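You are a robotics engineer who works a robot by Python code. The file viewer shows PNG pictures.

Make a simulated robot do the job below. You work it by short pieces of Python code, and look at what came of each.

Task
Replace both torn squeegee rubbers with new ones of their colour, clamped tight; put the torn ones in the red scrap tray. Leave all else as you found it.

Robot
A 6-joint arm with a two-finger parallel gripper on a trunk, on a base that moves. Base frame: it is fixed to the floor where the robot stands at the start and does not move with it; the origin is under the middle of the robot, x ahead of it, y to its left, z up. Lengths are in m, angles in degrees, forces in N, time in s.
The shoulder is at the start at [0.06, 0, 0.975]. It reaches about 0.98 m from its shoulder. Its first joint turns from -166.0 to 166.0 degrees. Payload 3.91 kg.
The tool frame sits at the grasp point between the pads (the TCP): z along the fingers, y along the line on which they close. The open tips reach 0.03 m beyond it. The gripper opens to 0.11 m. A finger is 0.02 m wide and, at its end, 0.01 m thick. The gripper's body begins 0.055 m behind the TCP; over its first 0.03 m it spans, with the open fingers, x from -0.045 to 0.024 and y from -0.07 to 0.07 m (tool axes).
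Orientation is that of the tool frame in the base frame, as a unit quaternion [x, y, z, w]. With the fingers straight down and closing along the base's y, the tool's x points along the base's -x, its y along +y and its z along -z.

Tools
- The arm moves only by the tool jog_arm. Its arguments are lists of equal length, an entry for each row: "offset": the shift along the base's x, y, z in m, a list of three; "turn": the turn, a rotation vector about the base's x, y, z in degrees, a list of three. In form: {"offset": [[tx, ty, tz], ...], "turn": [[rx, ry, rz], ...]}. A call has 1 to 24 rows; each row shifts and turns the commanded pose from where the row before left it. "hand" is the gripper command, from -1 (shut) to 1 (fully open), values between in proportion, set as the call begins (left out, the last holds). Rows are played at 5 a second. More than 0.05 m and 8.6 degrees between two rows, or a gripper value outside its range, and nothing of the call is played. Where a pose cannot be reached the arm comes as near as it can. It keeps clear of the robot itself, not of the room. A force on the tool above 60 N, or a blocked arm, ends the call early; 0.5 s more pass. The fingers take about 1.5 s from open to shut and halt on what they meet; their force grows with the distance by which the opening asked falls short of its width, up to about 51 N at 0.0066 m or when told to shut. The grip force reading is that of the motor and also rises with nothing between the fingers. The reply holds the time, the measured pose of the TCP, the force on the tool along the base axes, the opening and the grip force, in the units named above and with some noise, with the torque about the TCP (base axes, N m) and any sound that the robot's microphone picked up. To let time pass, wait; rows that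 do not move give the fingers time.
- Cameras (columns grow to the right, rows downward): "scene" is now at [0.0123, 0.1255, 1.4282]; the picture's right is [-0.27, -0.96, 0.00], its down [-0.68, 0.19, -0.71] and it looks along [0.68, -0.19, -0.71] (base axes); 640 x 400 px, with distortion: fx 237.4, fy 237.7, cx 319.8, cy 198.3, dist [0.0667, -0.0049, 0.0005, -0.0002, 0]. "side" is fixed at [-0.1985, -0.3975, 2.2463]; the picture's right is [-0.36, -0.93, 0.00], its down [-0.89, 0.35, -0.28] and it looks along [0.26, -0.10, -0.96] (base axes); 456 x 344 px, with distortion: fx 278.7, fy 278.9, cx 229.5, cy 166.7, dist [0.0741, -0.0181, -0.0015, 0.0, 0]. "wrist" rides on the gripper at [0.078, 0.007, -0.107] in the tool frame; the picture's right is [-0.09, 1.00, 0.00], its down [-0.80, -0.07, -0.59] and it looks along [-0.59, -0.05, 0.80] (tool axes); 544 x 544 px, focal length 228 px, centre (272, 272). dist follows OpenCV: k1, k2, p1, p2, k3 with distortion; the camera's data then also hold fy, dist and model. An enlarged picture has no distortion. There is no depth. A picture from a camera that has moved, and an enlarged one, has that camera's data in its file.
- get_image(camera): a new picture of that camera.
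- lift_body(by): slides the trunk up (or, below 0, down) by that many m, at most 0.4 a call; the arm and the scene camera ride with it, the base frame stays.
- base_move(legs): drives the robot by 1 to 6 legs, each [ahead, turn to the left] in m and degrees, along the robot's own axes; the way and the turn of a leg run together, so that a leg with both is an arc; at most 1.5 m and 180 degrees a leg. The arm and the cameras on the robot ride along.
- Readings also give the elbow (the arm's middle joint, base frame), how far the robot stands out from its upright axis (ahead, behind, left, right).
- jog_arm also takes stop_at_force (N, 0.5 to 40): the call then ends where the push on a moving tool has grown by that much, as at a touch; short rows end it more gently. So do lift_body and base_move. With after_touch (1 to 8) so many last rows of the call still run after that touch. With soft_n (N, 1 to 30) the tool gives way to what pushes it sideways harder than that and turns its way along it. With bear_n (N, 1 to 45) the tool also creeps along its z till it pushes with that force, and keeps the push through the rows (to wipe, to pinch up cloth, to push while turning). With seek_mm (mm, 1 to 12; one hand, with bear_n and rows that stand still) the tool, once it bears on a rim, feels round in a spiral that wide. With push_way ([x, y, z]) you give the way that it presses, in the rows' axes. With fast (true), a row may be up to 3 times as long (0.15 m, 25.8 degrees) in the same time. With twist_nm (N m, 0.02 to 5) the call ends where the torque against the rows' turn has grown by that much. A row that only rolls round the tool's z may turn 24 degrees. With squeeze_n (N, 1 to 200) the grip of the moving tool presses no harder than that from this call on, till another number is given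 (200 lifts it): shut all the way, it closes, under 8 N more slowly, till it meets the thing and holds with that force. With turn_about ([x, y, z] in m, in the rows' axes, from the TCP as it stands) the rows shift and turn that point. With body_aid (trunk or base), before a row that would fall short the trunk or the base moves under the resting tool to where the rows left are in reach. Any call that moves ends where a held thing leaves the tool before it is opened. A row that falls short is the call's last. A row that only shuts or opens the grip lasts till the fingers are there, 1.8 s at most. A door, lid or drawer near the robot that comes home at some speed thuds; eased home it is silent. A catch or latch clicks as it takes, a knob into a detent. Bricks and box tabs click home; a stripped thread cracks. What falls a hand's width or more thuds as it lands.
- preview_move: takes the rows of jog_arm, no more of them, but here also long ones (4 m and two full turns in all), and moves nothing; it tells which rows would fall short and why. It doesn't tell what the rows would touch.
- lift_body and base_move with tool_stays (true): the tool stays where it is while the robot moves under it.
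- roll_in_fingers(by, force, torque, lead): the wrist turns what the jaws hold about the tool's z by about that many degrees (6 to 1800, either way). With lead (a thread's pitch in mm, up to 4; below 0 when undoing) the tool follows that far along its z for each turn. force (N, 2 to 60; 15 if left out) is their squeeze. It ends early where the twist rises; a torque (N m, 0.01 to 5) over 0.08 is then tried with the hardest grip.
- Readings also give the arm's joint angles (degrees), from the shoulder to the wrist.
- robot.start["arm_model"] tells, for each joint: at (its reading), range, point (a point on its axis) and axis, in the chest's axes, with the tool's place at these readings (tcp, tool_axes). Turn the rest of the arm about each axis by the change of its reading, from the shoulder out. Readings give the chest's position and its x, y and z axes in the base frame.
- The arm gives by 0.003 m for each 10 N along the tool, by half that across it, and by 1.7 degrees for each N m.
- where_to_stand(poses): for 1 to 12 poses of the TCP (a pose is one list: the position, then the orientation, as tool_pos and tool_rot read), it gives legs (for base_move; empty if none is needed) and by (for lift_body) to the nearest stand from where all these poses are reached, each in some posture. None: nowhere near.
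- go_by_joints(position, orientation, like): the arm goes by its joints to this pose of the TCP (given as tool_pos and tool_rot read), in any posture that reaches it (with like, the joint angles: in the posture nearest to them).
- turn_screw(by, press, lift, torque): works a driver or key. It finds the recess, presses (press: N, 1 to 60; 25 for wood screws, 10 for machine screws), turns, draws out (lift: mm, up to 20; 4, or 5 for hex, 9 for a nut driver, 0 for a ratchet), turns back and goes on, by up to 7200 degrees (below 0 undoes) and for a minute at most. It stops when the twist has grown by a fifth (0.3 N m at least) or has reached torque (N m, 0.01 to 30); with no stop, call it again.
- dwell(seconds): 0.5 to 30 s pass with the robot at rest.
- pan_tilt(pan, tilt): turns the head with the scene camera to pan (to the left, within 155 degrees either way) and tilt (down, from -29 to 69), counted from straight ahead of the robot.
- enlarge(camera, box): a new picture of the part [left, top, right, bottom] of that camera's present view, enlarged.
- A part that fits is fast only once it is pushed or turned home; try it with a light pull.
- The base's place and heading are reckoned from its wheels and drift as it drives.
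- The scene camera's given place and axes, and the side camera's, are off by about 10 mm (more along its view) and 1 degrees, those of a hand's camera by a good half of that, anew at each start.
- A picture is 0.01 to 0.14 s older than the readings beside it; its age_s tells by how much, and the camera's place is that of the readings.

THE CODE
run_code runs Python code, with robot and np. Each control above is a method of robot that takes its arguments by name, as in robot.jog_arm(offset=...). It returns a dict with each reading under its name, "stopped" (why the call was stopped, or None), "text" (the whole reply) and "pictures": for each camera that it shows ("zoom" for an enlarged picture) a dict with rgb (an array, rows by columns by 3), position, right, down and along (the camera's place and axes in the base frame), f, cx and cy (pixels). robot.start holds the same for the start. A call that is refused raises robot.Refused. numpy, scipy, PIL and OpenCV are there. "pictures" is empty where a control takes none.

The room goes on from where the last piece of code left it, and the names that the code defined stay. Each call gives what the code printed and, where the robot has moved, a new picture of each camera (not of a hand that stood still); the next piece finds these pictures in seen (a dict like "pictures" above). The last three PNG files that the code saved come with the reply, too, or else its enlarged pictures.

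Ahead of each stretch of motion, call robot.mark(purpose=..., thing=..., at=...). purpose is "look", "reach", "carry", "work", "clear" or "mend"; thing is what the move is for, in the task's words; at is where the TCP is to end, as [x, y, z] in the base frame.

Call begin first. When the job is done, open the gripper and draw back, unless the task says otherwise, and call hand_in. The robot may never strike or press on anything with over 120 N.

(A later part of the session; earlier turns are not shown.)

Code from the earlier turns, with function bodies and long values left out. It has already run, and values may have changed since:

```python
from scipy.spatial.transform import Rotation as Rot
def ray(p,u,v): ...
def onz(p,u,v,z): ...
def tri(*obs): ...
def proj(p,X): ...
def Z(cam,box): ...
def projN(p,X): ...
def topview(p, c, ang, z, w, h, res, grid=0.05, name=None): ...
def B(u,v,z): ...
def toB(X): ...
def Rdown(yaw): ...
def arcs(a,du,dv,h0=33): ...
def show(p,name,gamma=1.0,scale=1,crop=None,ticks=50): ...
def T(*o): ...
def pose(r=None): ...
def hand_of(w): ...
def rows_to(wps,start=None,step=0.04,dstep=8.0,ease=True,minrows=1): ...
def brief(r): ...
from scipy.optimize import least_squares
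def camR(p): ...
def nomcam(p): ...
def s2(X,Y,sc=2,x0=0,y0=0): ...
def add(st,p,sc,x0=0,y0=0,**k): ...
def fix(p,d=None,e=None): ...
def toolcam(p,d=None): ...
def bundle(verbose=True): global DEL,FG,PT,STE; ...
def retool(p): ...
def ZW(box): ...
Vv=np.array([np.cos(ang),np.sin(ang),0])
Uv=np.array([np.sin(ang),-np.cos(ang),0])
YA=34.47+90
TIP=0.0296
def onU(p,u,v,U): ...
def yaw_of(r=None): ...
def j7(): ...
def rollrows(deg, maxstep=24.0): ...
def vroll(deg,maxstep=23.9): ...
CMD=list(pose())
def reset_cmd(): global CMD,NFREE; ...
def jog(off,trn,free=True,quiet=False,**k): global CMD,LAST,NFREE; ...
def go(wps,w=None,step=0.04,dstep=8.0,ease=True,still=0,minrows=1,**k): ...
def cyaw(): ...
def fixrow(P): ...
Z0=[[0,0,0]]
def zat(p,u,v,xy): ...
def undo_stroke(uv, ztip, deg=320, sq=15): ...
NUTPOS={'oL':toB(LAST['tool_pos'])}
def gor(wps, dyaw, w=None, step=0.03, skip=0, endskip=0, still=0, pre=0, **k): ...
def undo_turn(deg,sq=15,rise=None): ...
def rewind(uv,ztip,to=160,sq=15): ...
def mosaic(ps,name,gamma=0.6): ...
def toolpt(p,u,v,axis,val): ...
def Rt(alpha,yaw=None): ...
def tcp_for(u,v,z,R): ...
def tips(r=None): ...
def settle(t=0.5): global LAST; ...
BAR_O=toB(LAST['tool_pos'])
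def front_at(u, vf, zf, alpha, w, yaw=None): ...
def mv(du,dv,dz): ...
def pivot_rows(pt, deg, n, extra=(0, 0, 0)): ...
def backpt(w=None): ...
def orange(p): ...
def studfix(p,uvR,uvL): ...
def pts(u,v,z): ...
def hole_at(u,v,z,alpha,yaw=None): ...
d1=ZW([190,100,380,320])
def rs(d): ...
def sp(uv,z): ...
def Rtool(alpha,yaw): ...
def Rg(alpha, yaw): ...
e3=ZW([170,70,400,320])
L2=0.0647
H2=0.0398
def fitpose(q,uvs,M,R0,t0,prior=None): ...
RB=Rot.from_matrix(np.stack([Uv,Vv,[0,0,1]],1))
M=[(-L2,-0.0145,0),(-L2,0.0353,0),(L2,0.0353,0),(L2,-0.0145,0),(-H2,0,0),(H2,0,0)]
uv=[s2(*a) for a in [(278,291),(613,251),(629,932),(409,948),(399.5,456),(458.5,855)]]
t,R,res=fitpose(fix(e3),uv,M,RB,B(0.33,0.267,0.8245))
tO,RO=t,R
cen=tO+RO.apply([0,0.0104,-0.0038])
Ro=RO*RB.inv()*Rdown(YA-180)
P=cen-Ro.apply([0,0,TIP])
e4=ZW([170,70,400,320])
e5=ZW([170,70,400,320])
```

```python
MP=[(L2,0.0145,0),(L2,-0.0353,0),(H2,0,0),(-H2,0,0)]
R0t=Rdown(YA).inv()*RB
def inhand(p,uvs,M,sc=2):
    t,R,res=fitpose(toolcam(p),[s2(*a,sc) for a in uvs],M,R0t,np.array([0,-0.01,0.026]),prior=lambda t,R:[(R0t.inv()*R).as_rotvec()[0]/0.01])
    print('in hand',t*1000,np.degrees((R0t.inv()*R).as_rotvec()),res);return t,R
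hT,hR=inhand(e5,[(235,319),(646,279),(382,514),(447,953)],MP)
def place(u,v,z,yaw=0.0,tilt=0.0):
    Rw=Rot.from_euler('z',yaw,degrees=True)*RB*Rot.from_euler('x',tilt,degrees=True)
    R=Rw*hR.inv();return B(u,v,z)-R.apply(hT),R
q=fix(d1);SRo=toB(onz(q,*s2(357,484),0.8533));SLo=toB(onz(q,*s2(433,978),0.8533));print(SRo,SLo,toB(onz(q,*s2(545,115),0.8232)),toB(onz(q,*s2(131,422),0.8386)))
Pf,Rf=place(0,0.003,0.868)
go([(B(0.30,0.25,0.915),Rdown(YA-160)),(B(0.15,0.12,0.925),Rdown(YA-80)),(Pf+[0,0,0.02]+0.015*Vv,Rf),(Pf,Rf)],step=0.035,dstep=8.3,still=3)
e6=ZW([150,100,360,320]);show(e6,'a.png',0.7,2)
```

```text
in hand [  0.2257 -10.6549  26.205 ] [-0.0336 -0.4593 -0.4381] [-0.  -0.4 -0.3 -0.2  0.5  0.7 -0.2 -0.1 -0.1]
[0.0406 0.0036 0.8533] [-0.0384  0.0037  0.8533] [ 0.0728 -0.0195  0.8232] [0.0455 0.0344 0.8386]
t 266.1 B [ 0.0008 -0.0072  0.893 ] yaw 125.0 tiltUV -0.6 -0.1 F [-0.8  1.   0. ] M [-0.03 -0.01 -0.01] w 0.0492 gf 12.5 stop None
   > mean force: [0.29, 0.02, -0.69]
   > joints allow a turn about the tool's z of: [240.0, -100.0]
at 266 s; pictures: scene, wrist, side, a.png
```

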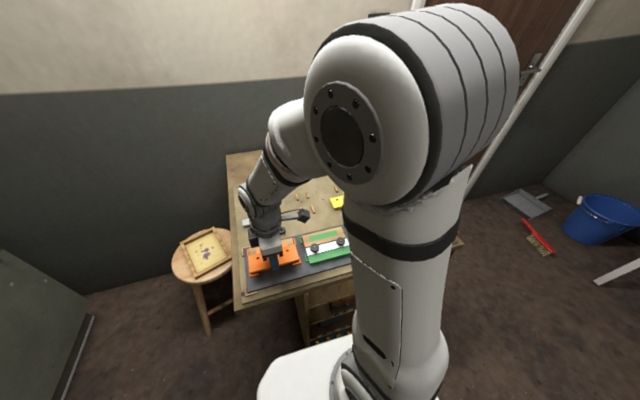

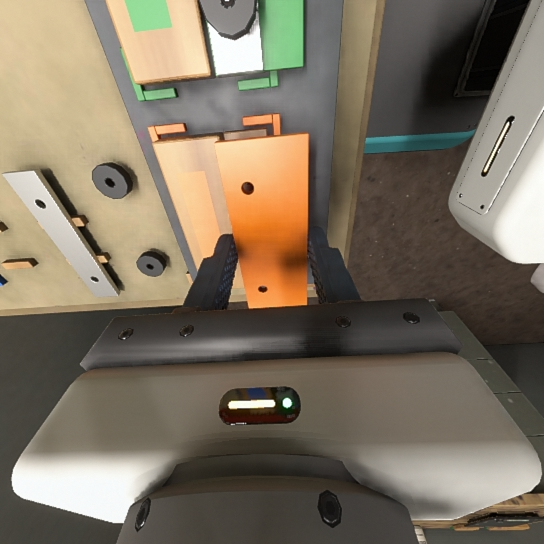

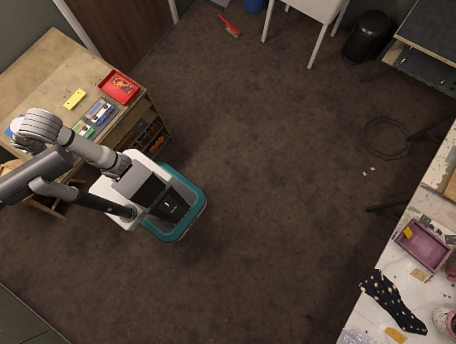

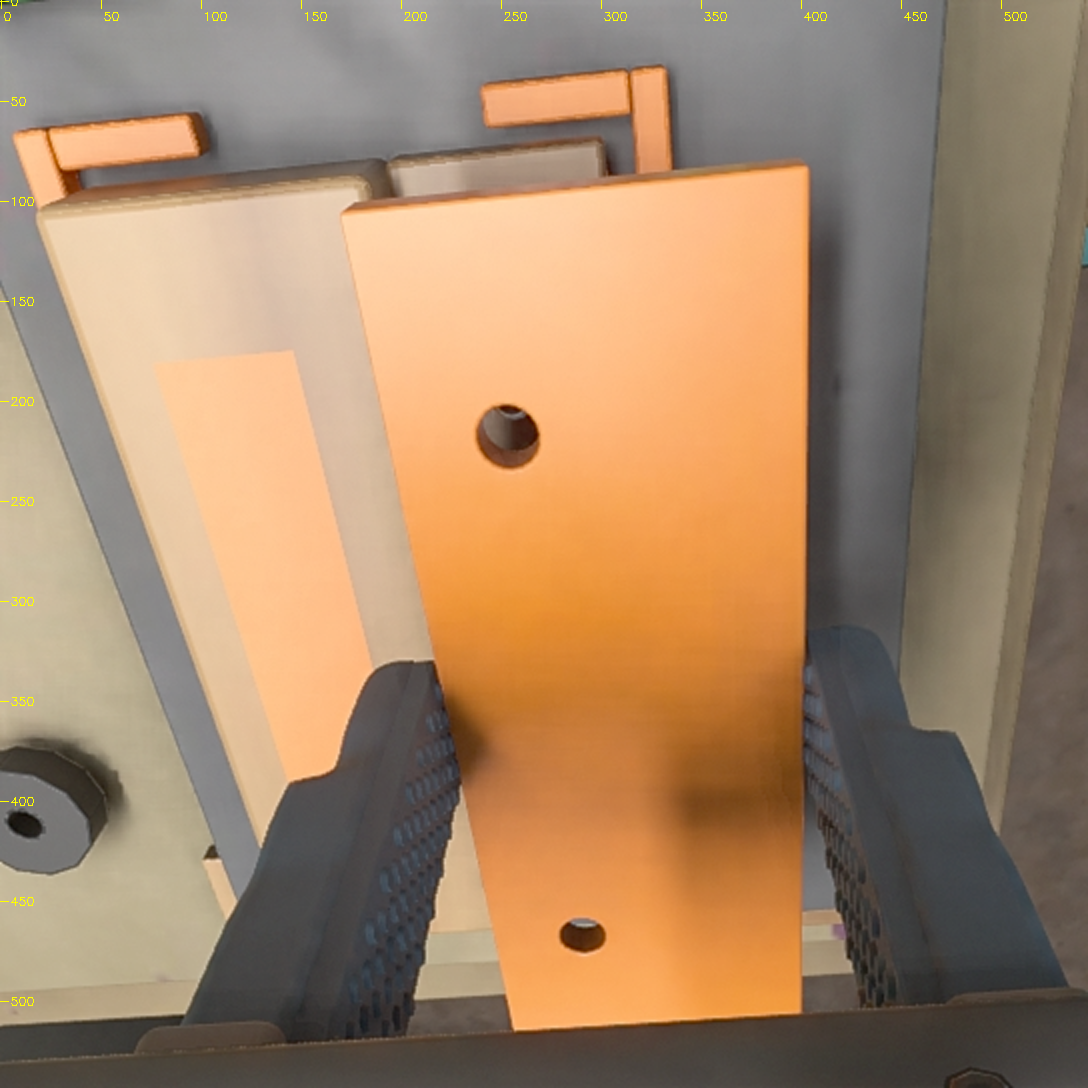

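```python
q=fix(e6);p,R=pose()
for n,uv,z in [('lFR',(293,351),0.8386),('lBR',(155,364),0.8386),('lB',(288,778),0.8386),('lF',(372,665),0.8386),('loc',(666,66),0.8232),('studedge',(511,414),0.8533)]:
    print(n,toB(onz(q,*s2(*uv),z))*1000)
hT,hR=inhand(e6,[(341,213),(809,167),(507.5,436),(582.5,935)],MP)
print([np.round(toB(p+R.apply(hT+hR.apply(m)))*1000,1) for m in MP[2:]],toB(CMD[0])-toB(p))
```

```text
lFR [ 46.119   35.0911 838.6   ]
lBR [ 46.0492  54.6538 838.6   ]
lB [-23.2123  54.6007 838.6   ]
lF [ -2.5297  34.9362 838.6   ]
loc [ 73.3814 -18.6474 823.2   ]
studedge [ 39.377    4.4894 853.3   ]
in hand [  0.3469 -10.5733  25.8433] [-0.0541 -0.4819 -0.4053] [-0.3 -0.3 -0.4 -0.1  0.9  0.5 -0.2 -0.  -0.1]
[array([ 40.6,   3.4, 867.1]), array([-39. ,   3.3, 867.2])] [-0.0005 -0.0003  0.0008]
at 266 s; pictures: none, as the robot has not moved
```

```python
jog([mv(0.0005,0.0007,-0.004)]+[mv(0,0,-0.003)]*7,Z0*8,stop_at_force=4,free=False);tips()
e7=ZW([150,100,360,320]);show(e7,'a.png',0.7,2)
```

```text
t 268.1 B [ 0.0011 -0.0052  0.8684] yaw 125.0 tiltUV -0.6 -0.1 F [ 1.2  0.2 -0.8] M [ 0.02  0.02 -0.03] w 0.0492 gf 12.8 stop None
   > joints allow a turn about the tool's z of: [240.0, -100.0]
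front tip [  1.  -29.9 838.8] back tip [  0.6  19.3 838.8]
at 268 s; pictures: scene, wrist, side, a.png
```

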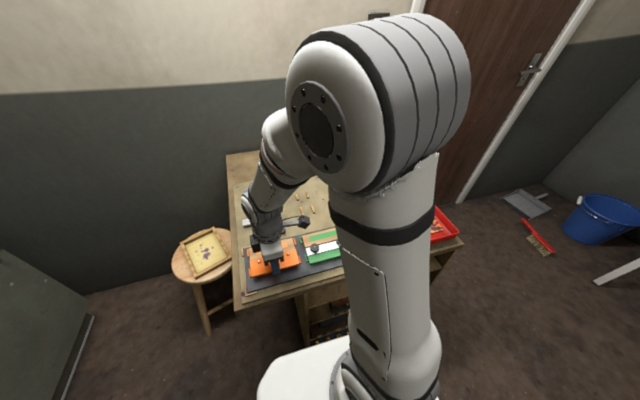

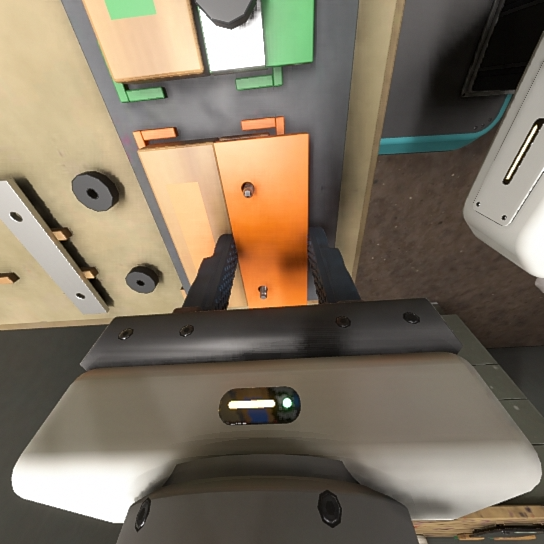

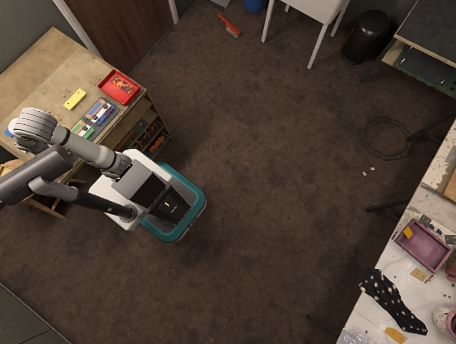

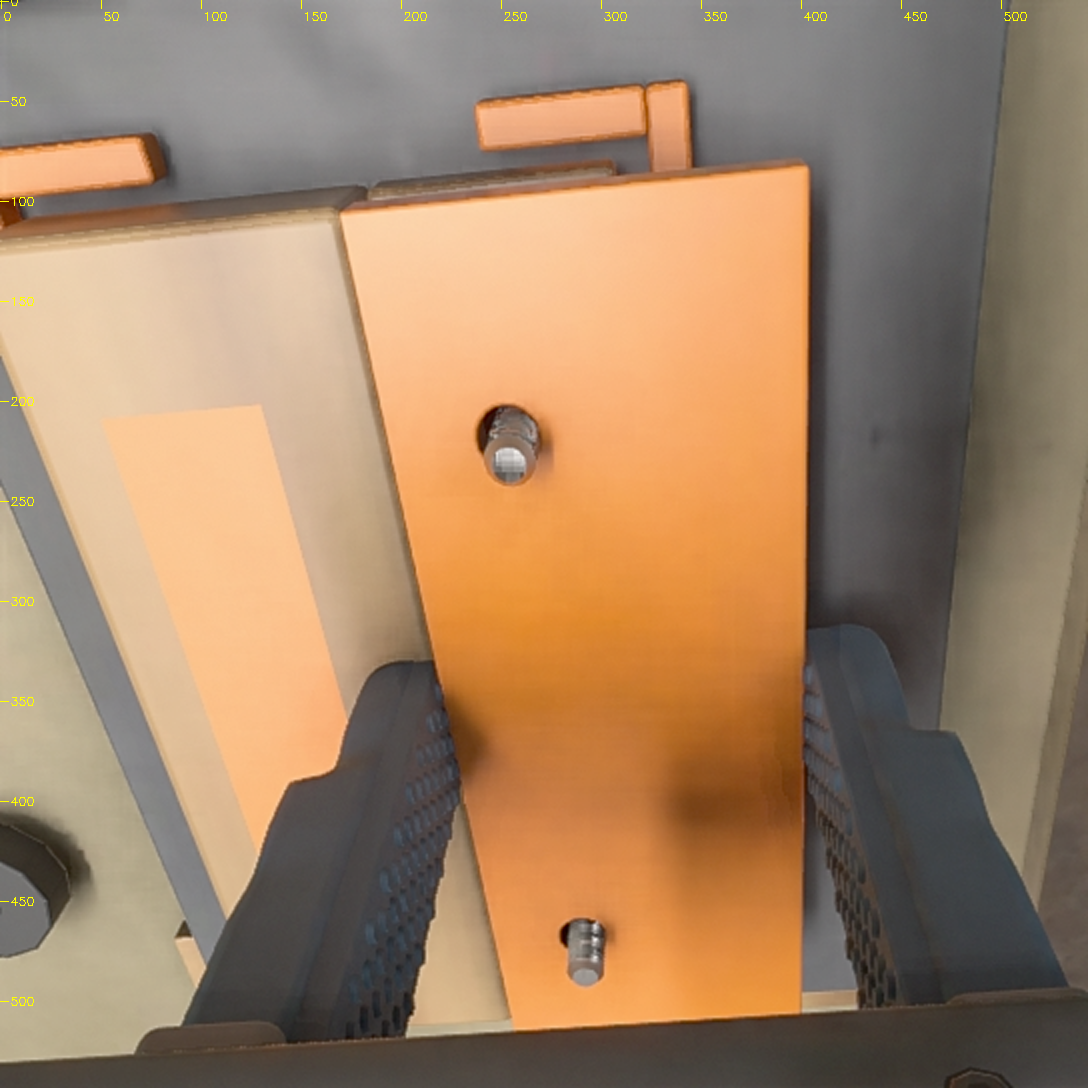

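```python
robot.mark(purpose='clear',thing='new orange rubber',at=list(B(0,-0.005,0.9)))
jog(Z0*2,Z0*2,hand=hand_of(0.058),free=False)
e8=ZW([150,100,360,320]);show(e8,'a.png',0.7,2)
s9=Z('scene',[240,235,310,290]);show(s9,'c.png',0.7,1.5)
```

```text
t 268.8 B [ 0.0015 -0.0054  0.8681] yaw 125.0 tiltUV -0.6 -0.1 F [-0.3 -0.6 -0.6] M [ 0.04 -0.   -0.03] w 0.0586 gf 0.1 stop None
   > mean force: [-0.08, 0.07, -0.09]
   > joints allow a turn about the tool's z of: [240.0, -100.0]
at 269 s; pictures: scene, wrist, side, a.png, c.png
```

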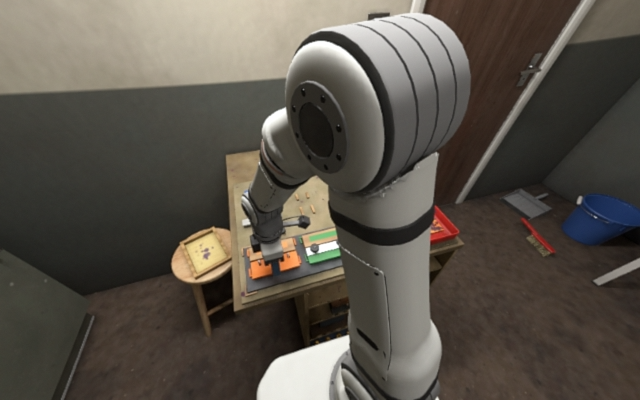

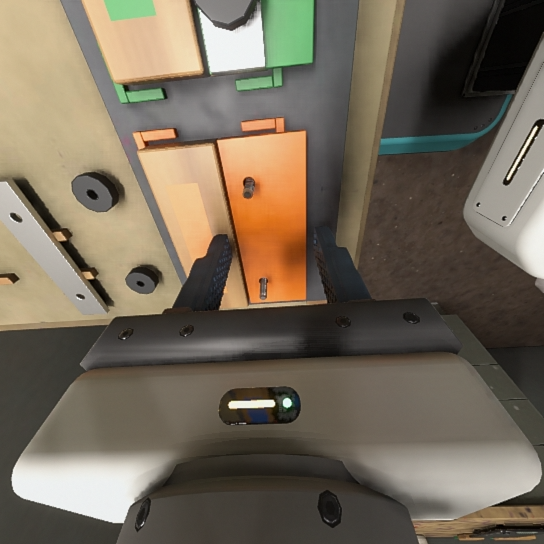

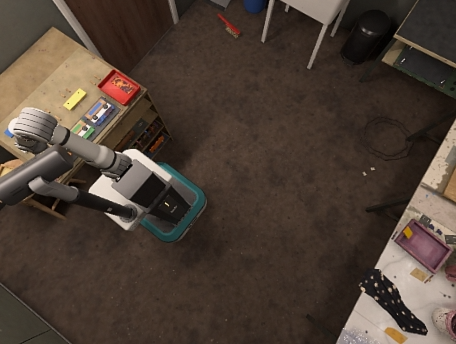

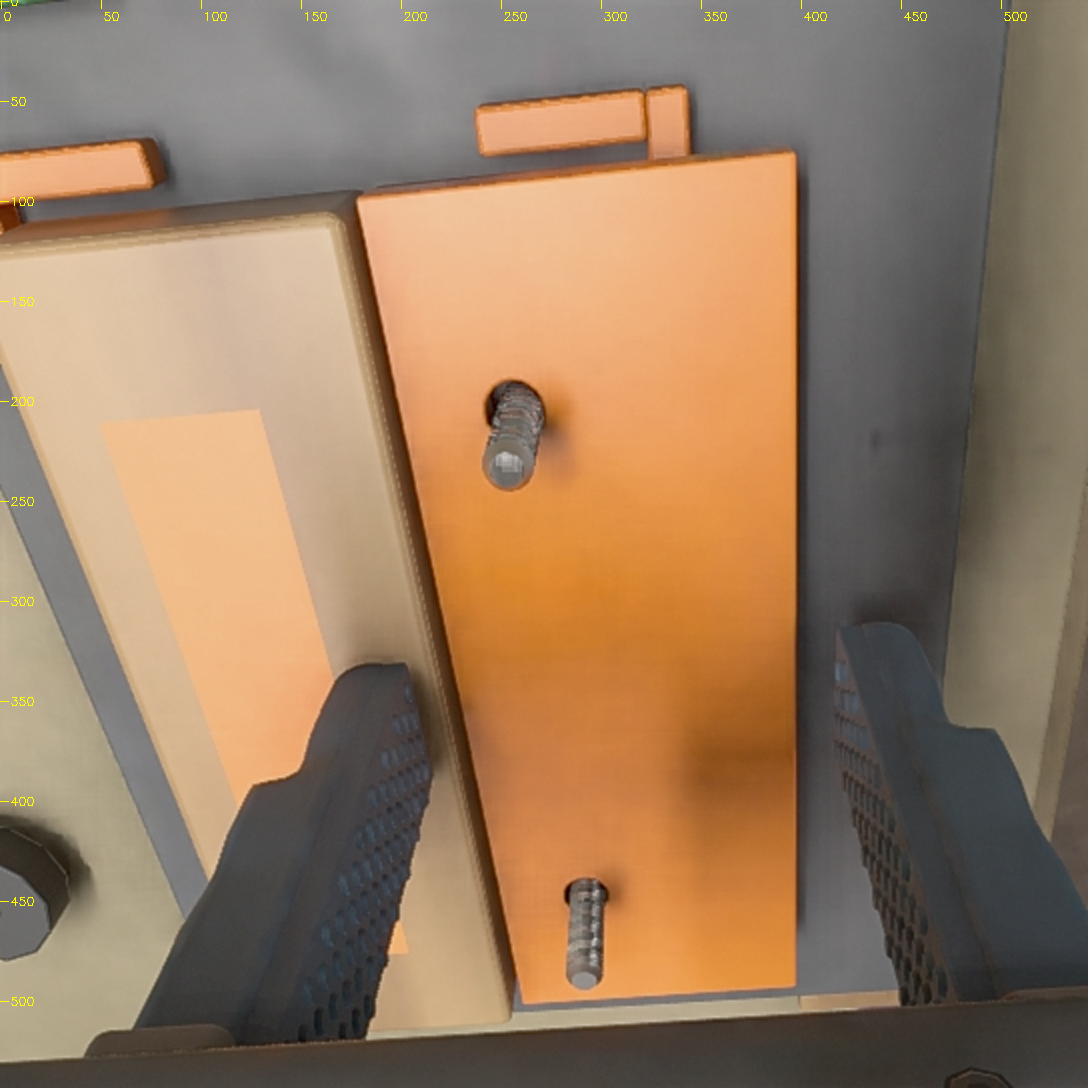

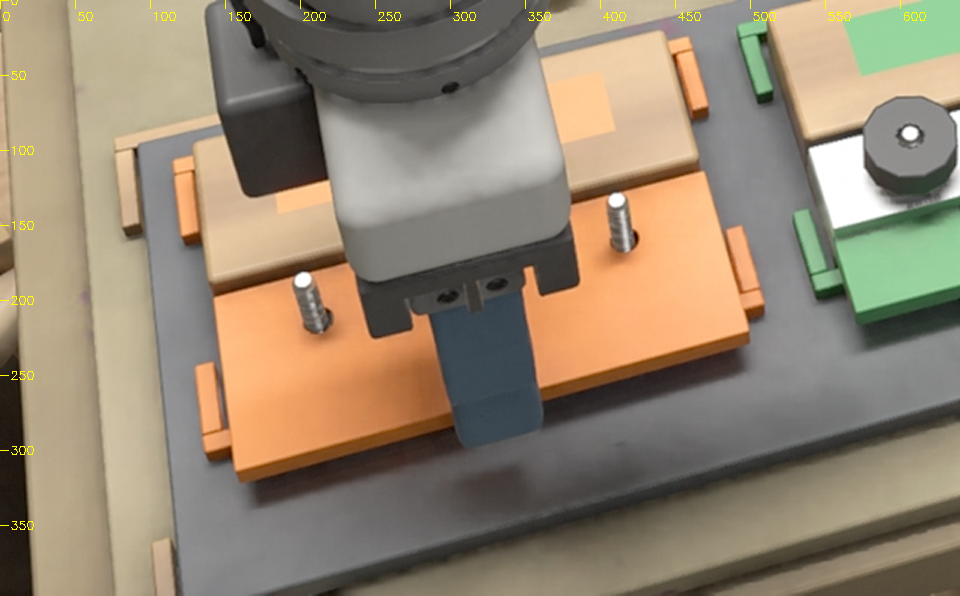

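```python
q=fix(e8)
t,R,res=fitpose(q,[s2(*a) for a in [(358,199),(796,154),(795,986),(523,1003)]],[(L2,0.0145,0),(L2,-0.0353,0),(-L2,-0.0353,0),(-L2,0.0145,0)],RB,B(0,0.004,0.833))
print(toB(t),(RB.inv()*R).as_euler('xyz',degrees=True),res)
SRo=toB(onz(q,*s2(508,466),0.8533));SLo=toB(onz(q,*s2(584,980),0.8533));print(SRo,SLo)
print('hole z',onU(q,*s2(586.5,892),SLo[0]+toB(t)[0]-(SRo[0]+SLo[0])/2))
R=Rt(0)
robot.mark(purpose='reach',thing='clamp bar of the orange squeegee',at=list(B(BAR_O[0],BAR_O[1],0.848)))
go([(tcp_for(0.001,-0.003,0.865,R),R),(tcp_for(-0.008,0.15,0.862,R),R),(tcp_for(-0.0107,0.1804,0.845,R),R),(tcp_for(-0.0107,0.1804,0.828,R),R)],w=0.042,step=0.03,still=2)
e9=ZW([205,105,355,305]);show(e9,'a.png',0.7,2)
```

```text
[0.0015 0.005  0.8319] [-0.0714 -0.0704  0.3181] [ 0.   0.  -0.  -0.   0.1 -0.  -0.1 -0. ]
[0.0415 0.0044 0.8533] [-0.0379  0.0044  0.8533]
hole z [-0.0382  0.0047  0.8315]
t 271.3 B [-0.0106  0.181   0.8554] yaw 124.5 tiltUV 0.1 0.1 F [0.6 0.2 0. ] M [ 0.02 -0.02  0.01] w 0.0435 gf 0.2 stop None
   > mean force: [0.2, -0.22, -0.29]
   > joints allow a turn about the tool's z of: [240.0, -100.0]
at 271 s; pictures: scene, wrist, side, a.png
```

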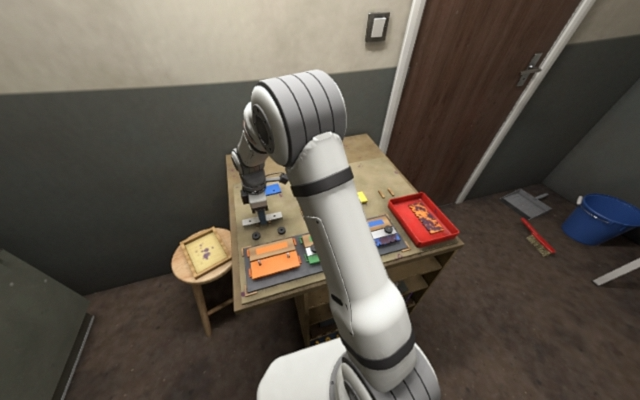

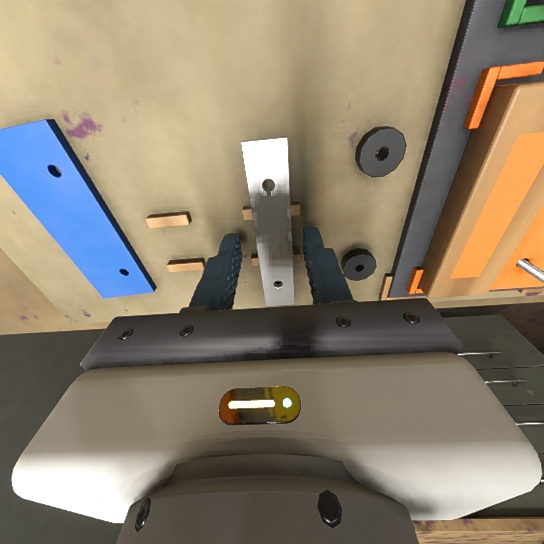

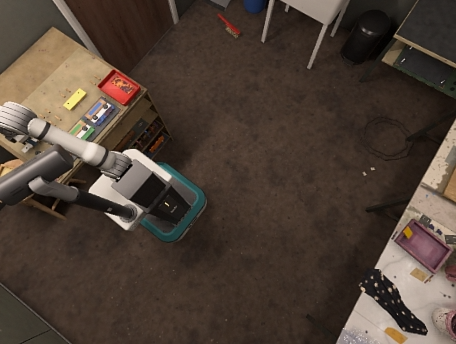

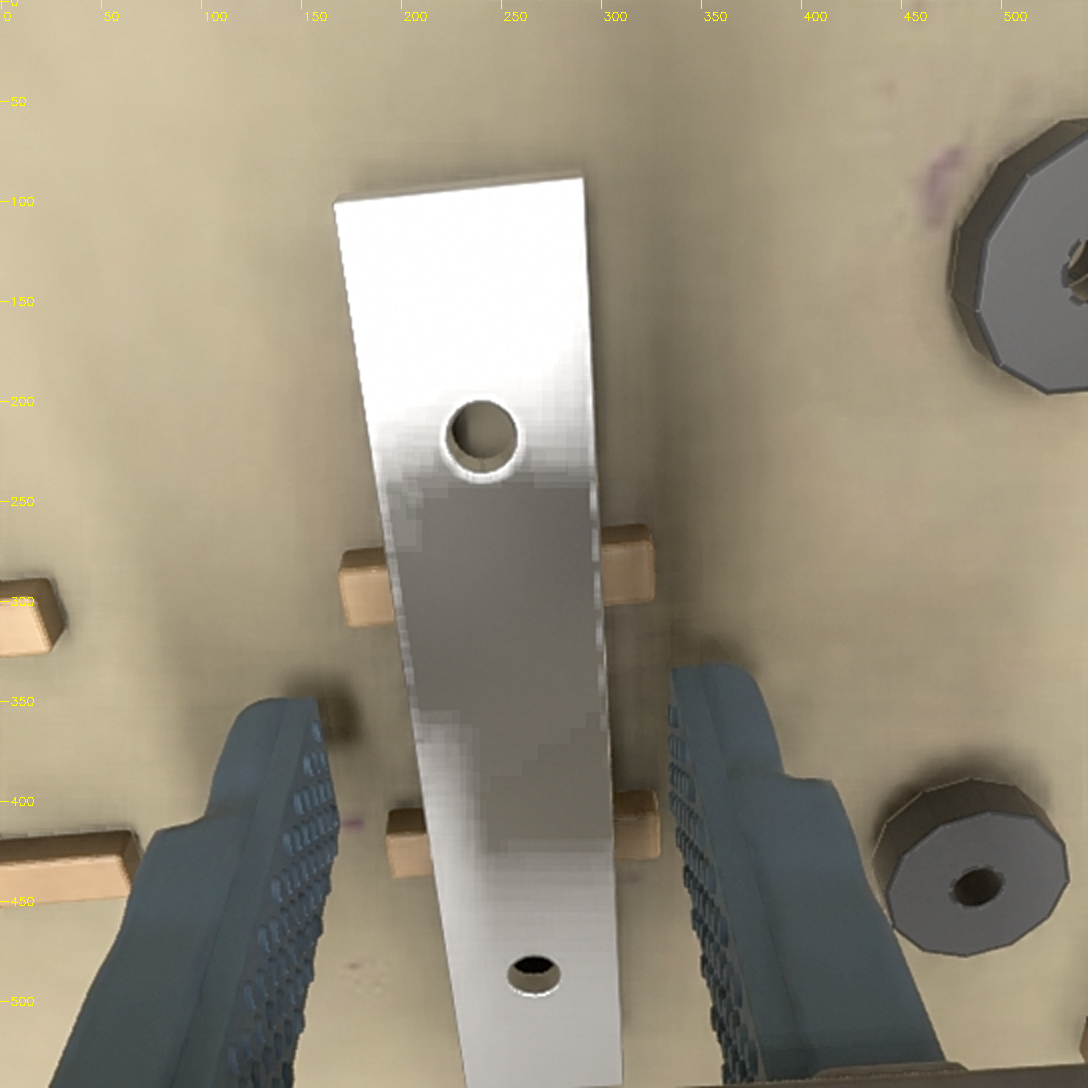

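```python
MB=[(L2-0.0004,0.0127,0),(L2-0.0004,-0.0127,0),(H2,0,0),(-H2,0,0)]
t,R,res=fitpose(fix(e9),[s2(*a) for a in [(334,204),(583,178),(482,436),(534,975)]],MB,RB,B(-0.011,0.18,0.8225),prior=lambda t,R:(RB.inv()*R).as_rotvec()[:2]/0.005)
print(toB(t),(RB.inv()*R).as_euler('xyz',degrees=True),res)
tb=toB(t);R=Rt(0,YA+(RB.inv()*R).as_euler('xyz',degrees=True)[2])
go([(tcp_for(tb[0],tb[1],tb[2]-0.0038,R),R)],step=0.005,still=1);tips()
jog(Z0,Z0,hand=-1,squeeze_n=15,free=False)
robot.mark(purpose='carry',thing='clamp bar of the orange squeegee',at=list(B(0.0015,0.004,0.868)))
R=Rt(0)
go([(tcp_for(tb[0],tb[1],0.85,R),R),(tcp_for(-0.005,0.10,0.872,R),R),(tcp_for(0.0015,0.02,0.872,R),R),(tcp_for(0.0015,0.004,0.861,R),R)],step=0.028,still=3)
e10=ZW([150,100,360,320]);show(e10,'a.png',0.7,2)
```

```text
[-0.0116  0.1793  0.8227] [ 0.0037  0.0046 -0.0826] [ 0.3 -0.3 -0.3 -0.2 -0.1  0.6  0.1 -0.1  0.   0. ]
t 272.4 B [-0.0111  0.18    0.8474] yaw 124.5 tiltUV 0.1 0.1 F [ 0.6 -0.2 -1. ] M [ 0.    0.   -0.01] w 0.042 gf 0.0 stop None
   > joints allow a turn about the tool's z of: [240.0, -100.0]
front tip [-11.  159.  817.8] back tip [-11.  201.  817.8]
t 274.2 B [-0.0115  0.1802  0.8475] yaw 124.5 tiltUV 0.1 0.1 F [-0.4  1.   0.7] M [-0.02 -0.01 -0.02] w 0.0253 gf 13.0 stop None
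   > mean force: [-0.06, 0.06, 0.43]
   > joints allow a turn about the tool's z of: [240.0, -100.0]
t 276.7 B [0.0011 0.0043 0.8904] yaw 124.5 tiltUV 0.1 0.1 F [ 0.2 -0.8 -0.6] M [0.01 0.02 0.02] w 0.0253 gf 12.6 stop None
   > mean force: [-0.26, -0.31, -0.65]
   > joints allow a turn about the tool's z of: [240.0, -100.0]
at 277 s; pictures: scene, wrist, side, a.png
```

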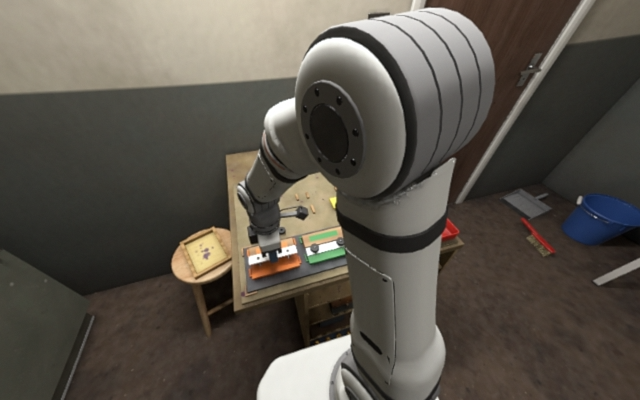

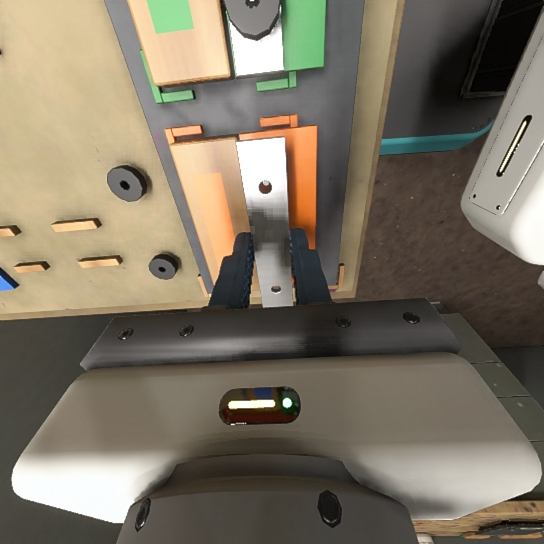

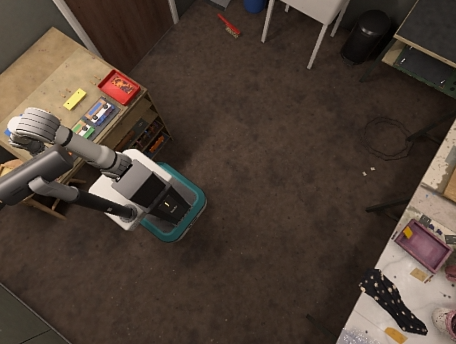

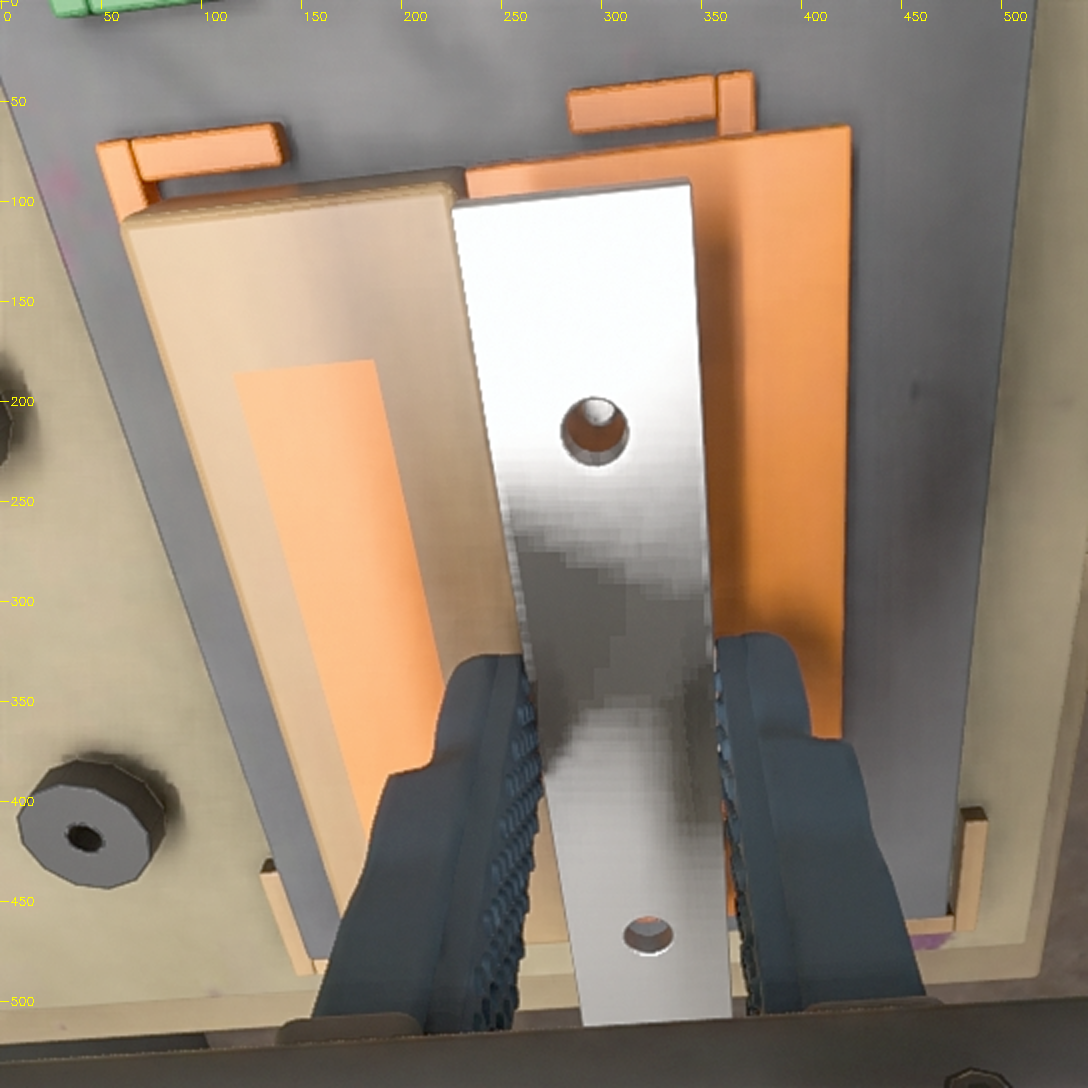

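```python
def align(pic,uvs,M,lFR,lBR,lB,lab=(0.0448,0.0310,0.0506)):
    global hT,hR
    q=fix(pic);p,R=pose()
    a=toB(onz(q,*s2(*lFR),0.8386));b=toB(onz(q,*s2(*lBR),0.8386));c=toB(onz(q,*s2(*lB),0.8386))
    yaw=np.arctan2(b[1]-c[1],b[0]-c[0]);Rz=Rot.from_euler('z',yaw)
    S=((a-Rz.apply([lab[0],lab[1],0]))+(b-Rz.apply([lab[0],lab[2],0])))/2
    hT,hR=inhand(pic,uvs,M)
    h=[toB(p+R.apply(hT+hR.apply(m))) for m in M[2:]]
    hy=np.arctan2(h[0][1]-h[1][1],h[0][0]-h[1][0]);hc=(h[0]+h[1])/2
    print('studs',S*1000,np.degrees(yaw),'holes',hc*1000,np.degrees(hy),'cmd-meas',(toB(CMD[0])-toB(p))*1000)
    return S[:2]-hc[:2],np.degrees(yaw-hy)
d,dy=align(e10,[(452,209),(690,185),(595,431),(648,935)],MB,(374,359),(234,373),(363,830))
print(d,dy,toB(onz(fix(e10),*s2(598,410),0.8533)))
if np.linalg.norm(d)<0.003 and abs(dy)<1.5:
    jog([mv(d[0],d[1],-0.003)]+[mv(0,0,-0.0028)]*7,[[0,0,dy]]+Z0*7,stop_at_force=4,free=False);tips()
    e11=ZW([150,100,360,320]);show(e11,'a.png',0.7,2)
```

```text
in hand [ 0.0161 -0.0946 25.5059] [-0.0015  0.0607 -0.1171] [ 0.2 -0.  -0.2 -0.2  0.   0.3 -0.  -0.  -0. ]
studs [  0.8677   4.2414 838.6   ] -0.20690671998491628 holes [  1.194    4.4679 864.8943] -0.12554531621119966 cmd-meas [ 0.2387 -0.2272  0.13  ]
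[-0.0003 -0.0002] -0.08136140377371659 [0.0403 0.0044 0.8533]
t 278.6 B [0.0006 0.005  0.8688] yaw 124.5 tiltUV 0.1 0.1 F [ 0.1 -0.1  0.2] M [-0.03 -0.01  0.02] w 0.0253 gf 13.0 stop None
   > joints allow a turn about the tool's z of: [240.0, -100.0]
front tip [  0.7  -7.6 839.2] back tip [  0.7  17.7 839.2]
at 279 s; pictures: scene, wrist, side, a.png
```

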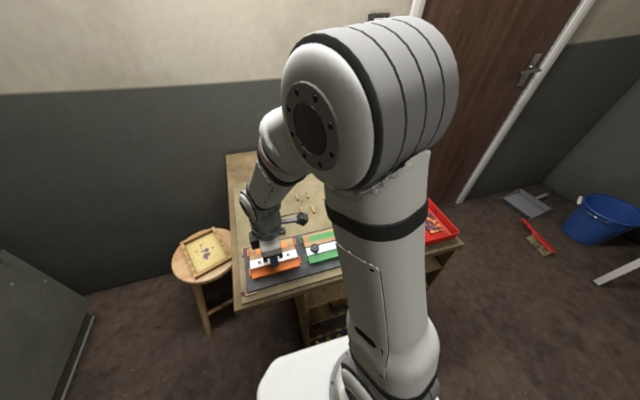

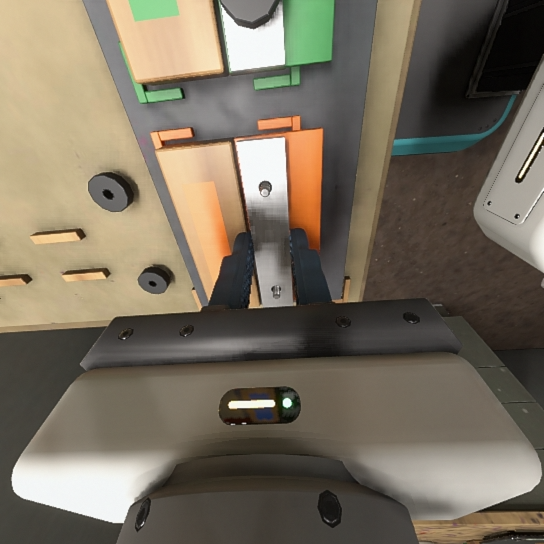

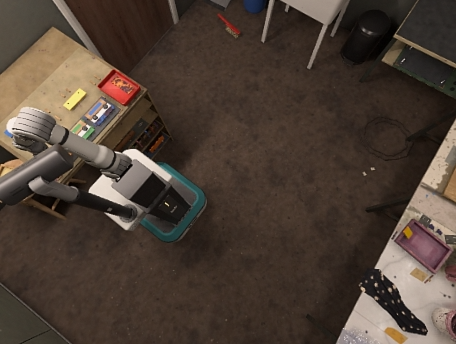

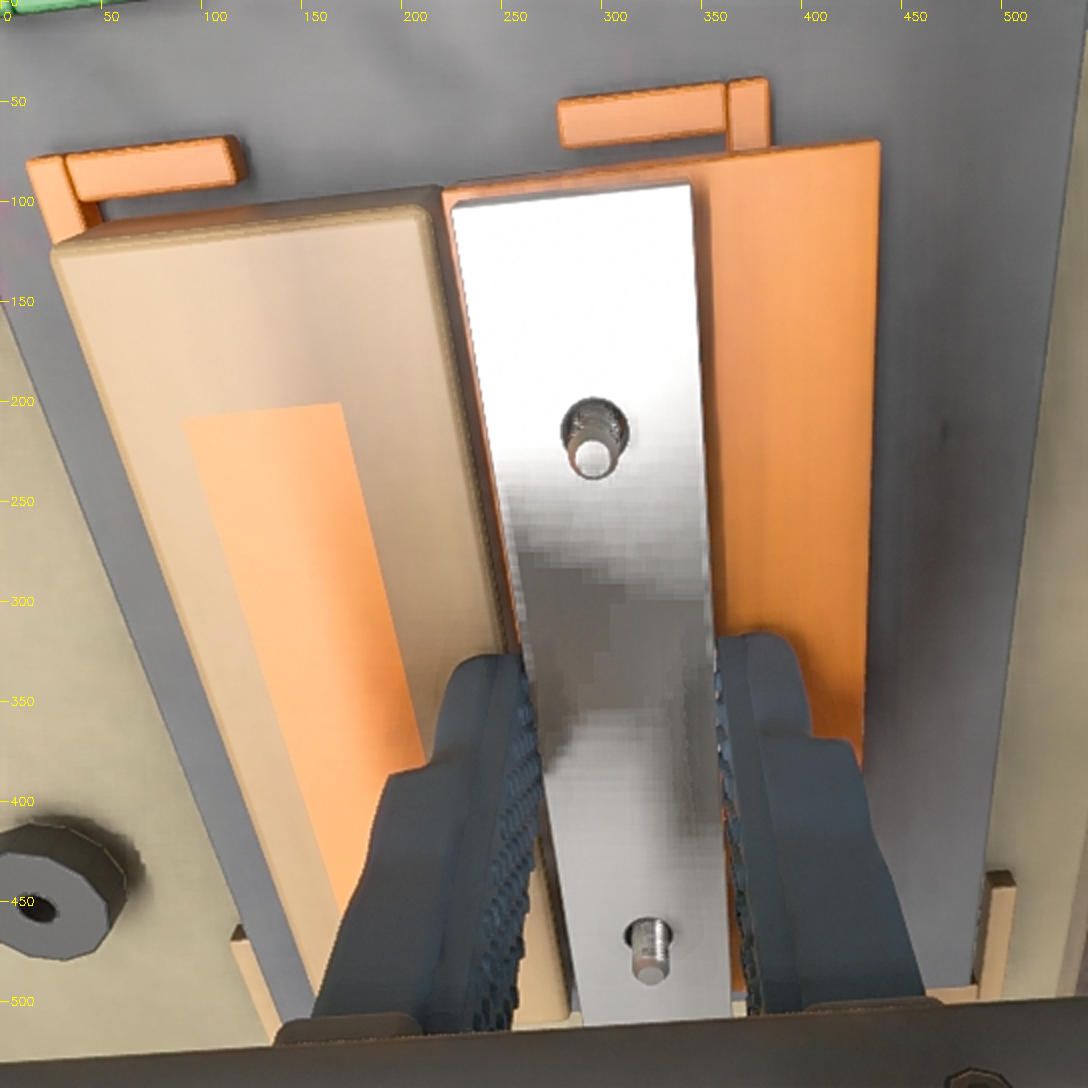

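```python
robot.mark(purpose='clear',thing='clamp bar of the orange squeegee',at=list(B(0,0.005,0.895)))
jog(Z0*2,Z0*2,hand=hand_of(0.038),free=False,quiet=True)
g1=ZW([150,100,360,320]);show(g1,'a.png',0.7,2)
n=NUTPOS['oR'];R=Rdown(YA+45)
robot.mark(purpose='reach',thing='right nut of the orange squeegee',at=list(B(n[0],n[1],0.8145+TIP)))
go([(B(0.001,0.005,0.892),Rdown(YA+3)),(B(0.035,0.10,0.89),Rdown(YA+40)),(B(n[0],n[1],0.875),R),(B(n[0],n[1],0.858),R)],step=0.03,still=2)
g2=ZW([235,185,305,255]);show(g2,'b.png',0.7,1.5)
```

```text
t 281.8 B [0.041  0.1143 0.8583] yaw 169.6 tiltUV 0.2 0.0 F [ 1.   0.4 -0.3] M [-0.01 -0.    0.03] w 0.038 gf 0.1 stop None
   > mean force: [-0.41, 0.29, 0.19]
   > joints allow a turn about the tool's z of: [290.0, -50.0]
at 282 s; pictures: scene, wrist, side, a.png, b.png
```

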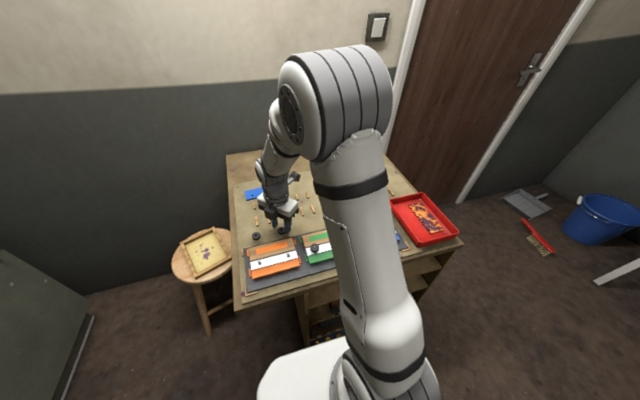

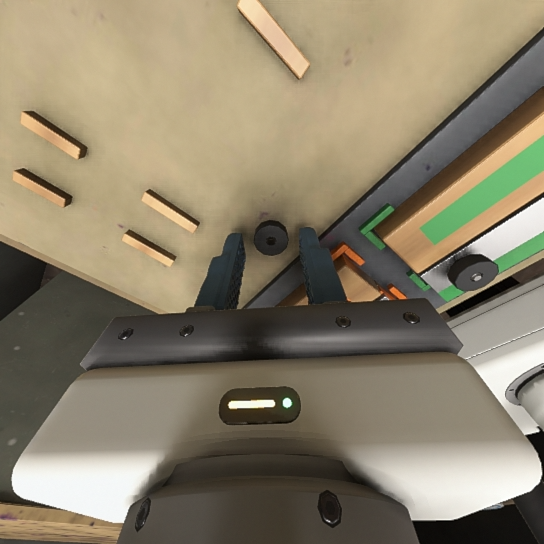

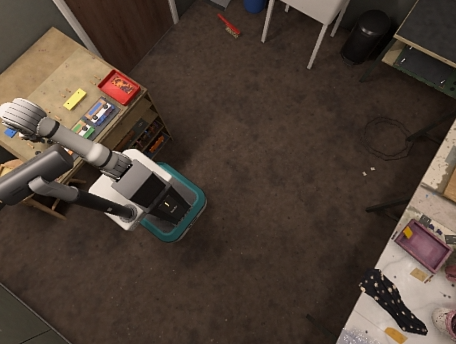

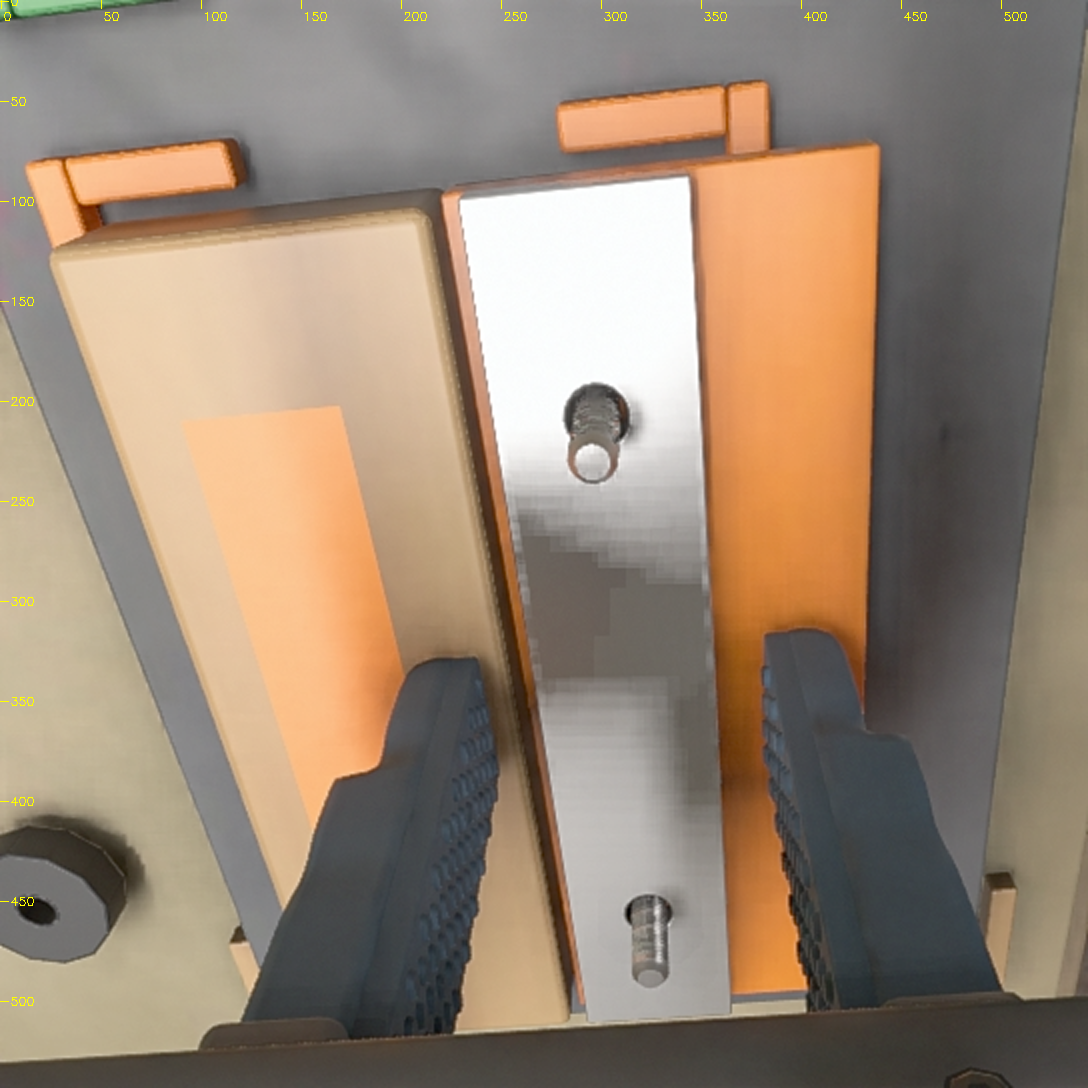

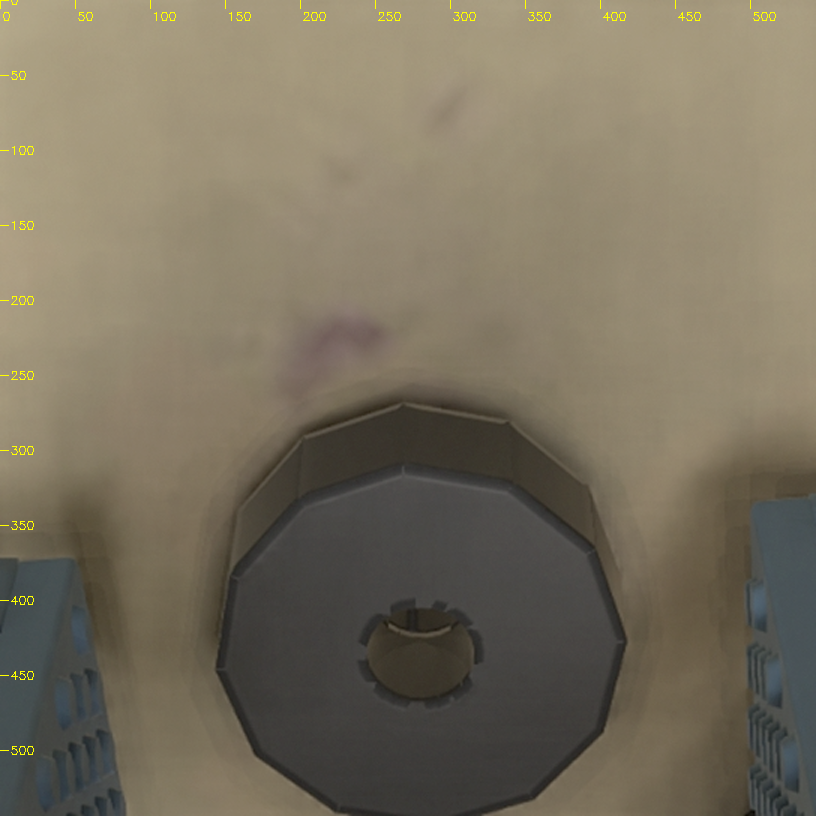

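```python
q=fix(g1);SRo=toB(onz(q,*s2(592,462),0.8533));SLo=toB(onz(q,*s2(651,978),0.8533));print(SRo,SLo)
n=toB(onz(fix(g2),*s2(421,653,1.5),0.824));print(n)
R=Rdown(184.5)
go([(B(n[0],n[1],0.8145+TIP),R)],step=0.007,still=1)
jog(Z0,Z0,hand=-1,squeeze_n=18,free=False)
g3=ZW([235,205,305,275])
robot.mark(purpose='carry',thing='right nut of the orange squeegee',at=list(B(SRo[0],SRo[1],0.876)))
R=Rdown(212)
go([(B(n[0],n[1],0.885),Rdown(188)),(B(0.041,0.06,0.905),Rdown(200)),(B(SRo[0],SRo[1]+0.01,0.905),R),(B(SRo[0],SRo[1],0.894),R)],step=0.025,still=3);print(j7())
g4=ZW([235,205,305,275]);mosaic([g3,g4],'a.png')
g5=ZW([120,100,340,320]);show(g5,'b.png',0.7,2)
```

```text
[0.0405 0.005  0.8533] [-0.0386  0.0046  0.8533]
[0.0399 0.1137 0.824 ]
t 283.0 B [0.0398 0.1139 0.8451] yaw -175.6 tiltUV 0.0 -0.2 F [-0.7 -0.3  0.1] M [-0.01 -0.01 -0.01] w 0.038 gf 0.0 stop None
   > joints allow a turn about the tool's z of: [310.0, -30.0]
t 284.6 B [0.0398 0.1144 0.845 ] yaw -175.5 tiltUV 0.0 -0.2 F [0.5 0.6 0.7] M [-0.03 -0.01  0.  ] w 0.0251 gf 15.1 stop None
   > mean force: [0.01, -0.05, 0.24]
   > joints allow a turn about the tool's z of: [310.0, -30.0]
t 286.9 B [0.0414 0.0044 0.8938] yaw -148.2 tiltUV -0.1 0.1 F [ 0.1 -0.3 -0.3] M [-0.03 -0.03  0.01] w 0.0251 gf 14.4 stop None
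   > mean force: [0.07, -0.02, -0.22]
   > joints allow a turn about the tool's z of: [330.0, -10.0]
-161.4
at 287 s; pictures: scene, wrist, side, a.png, b.png
```

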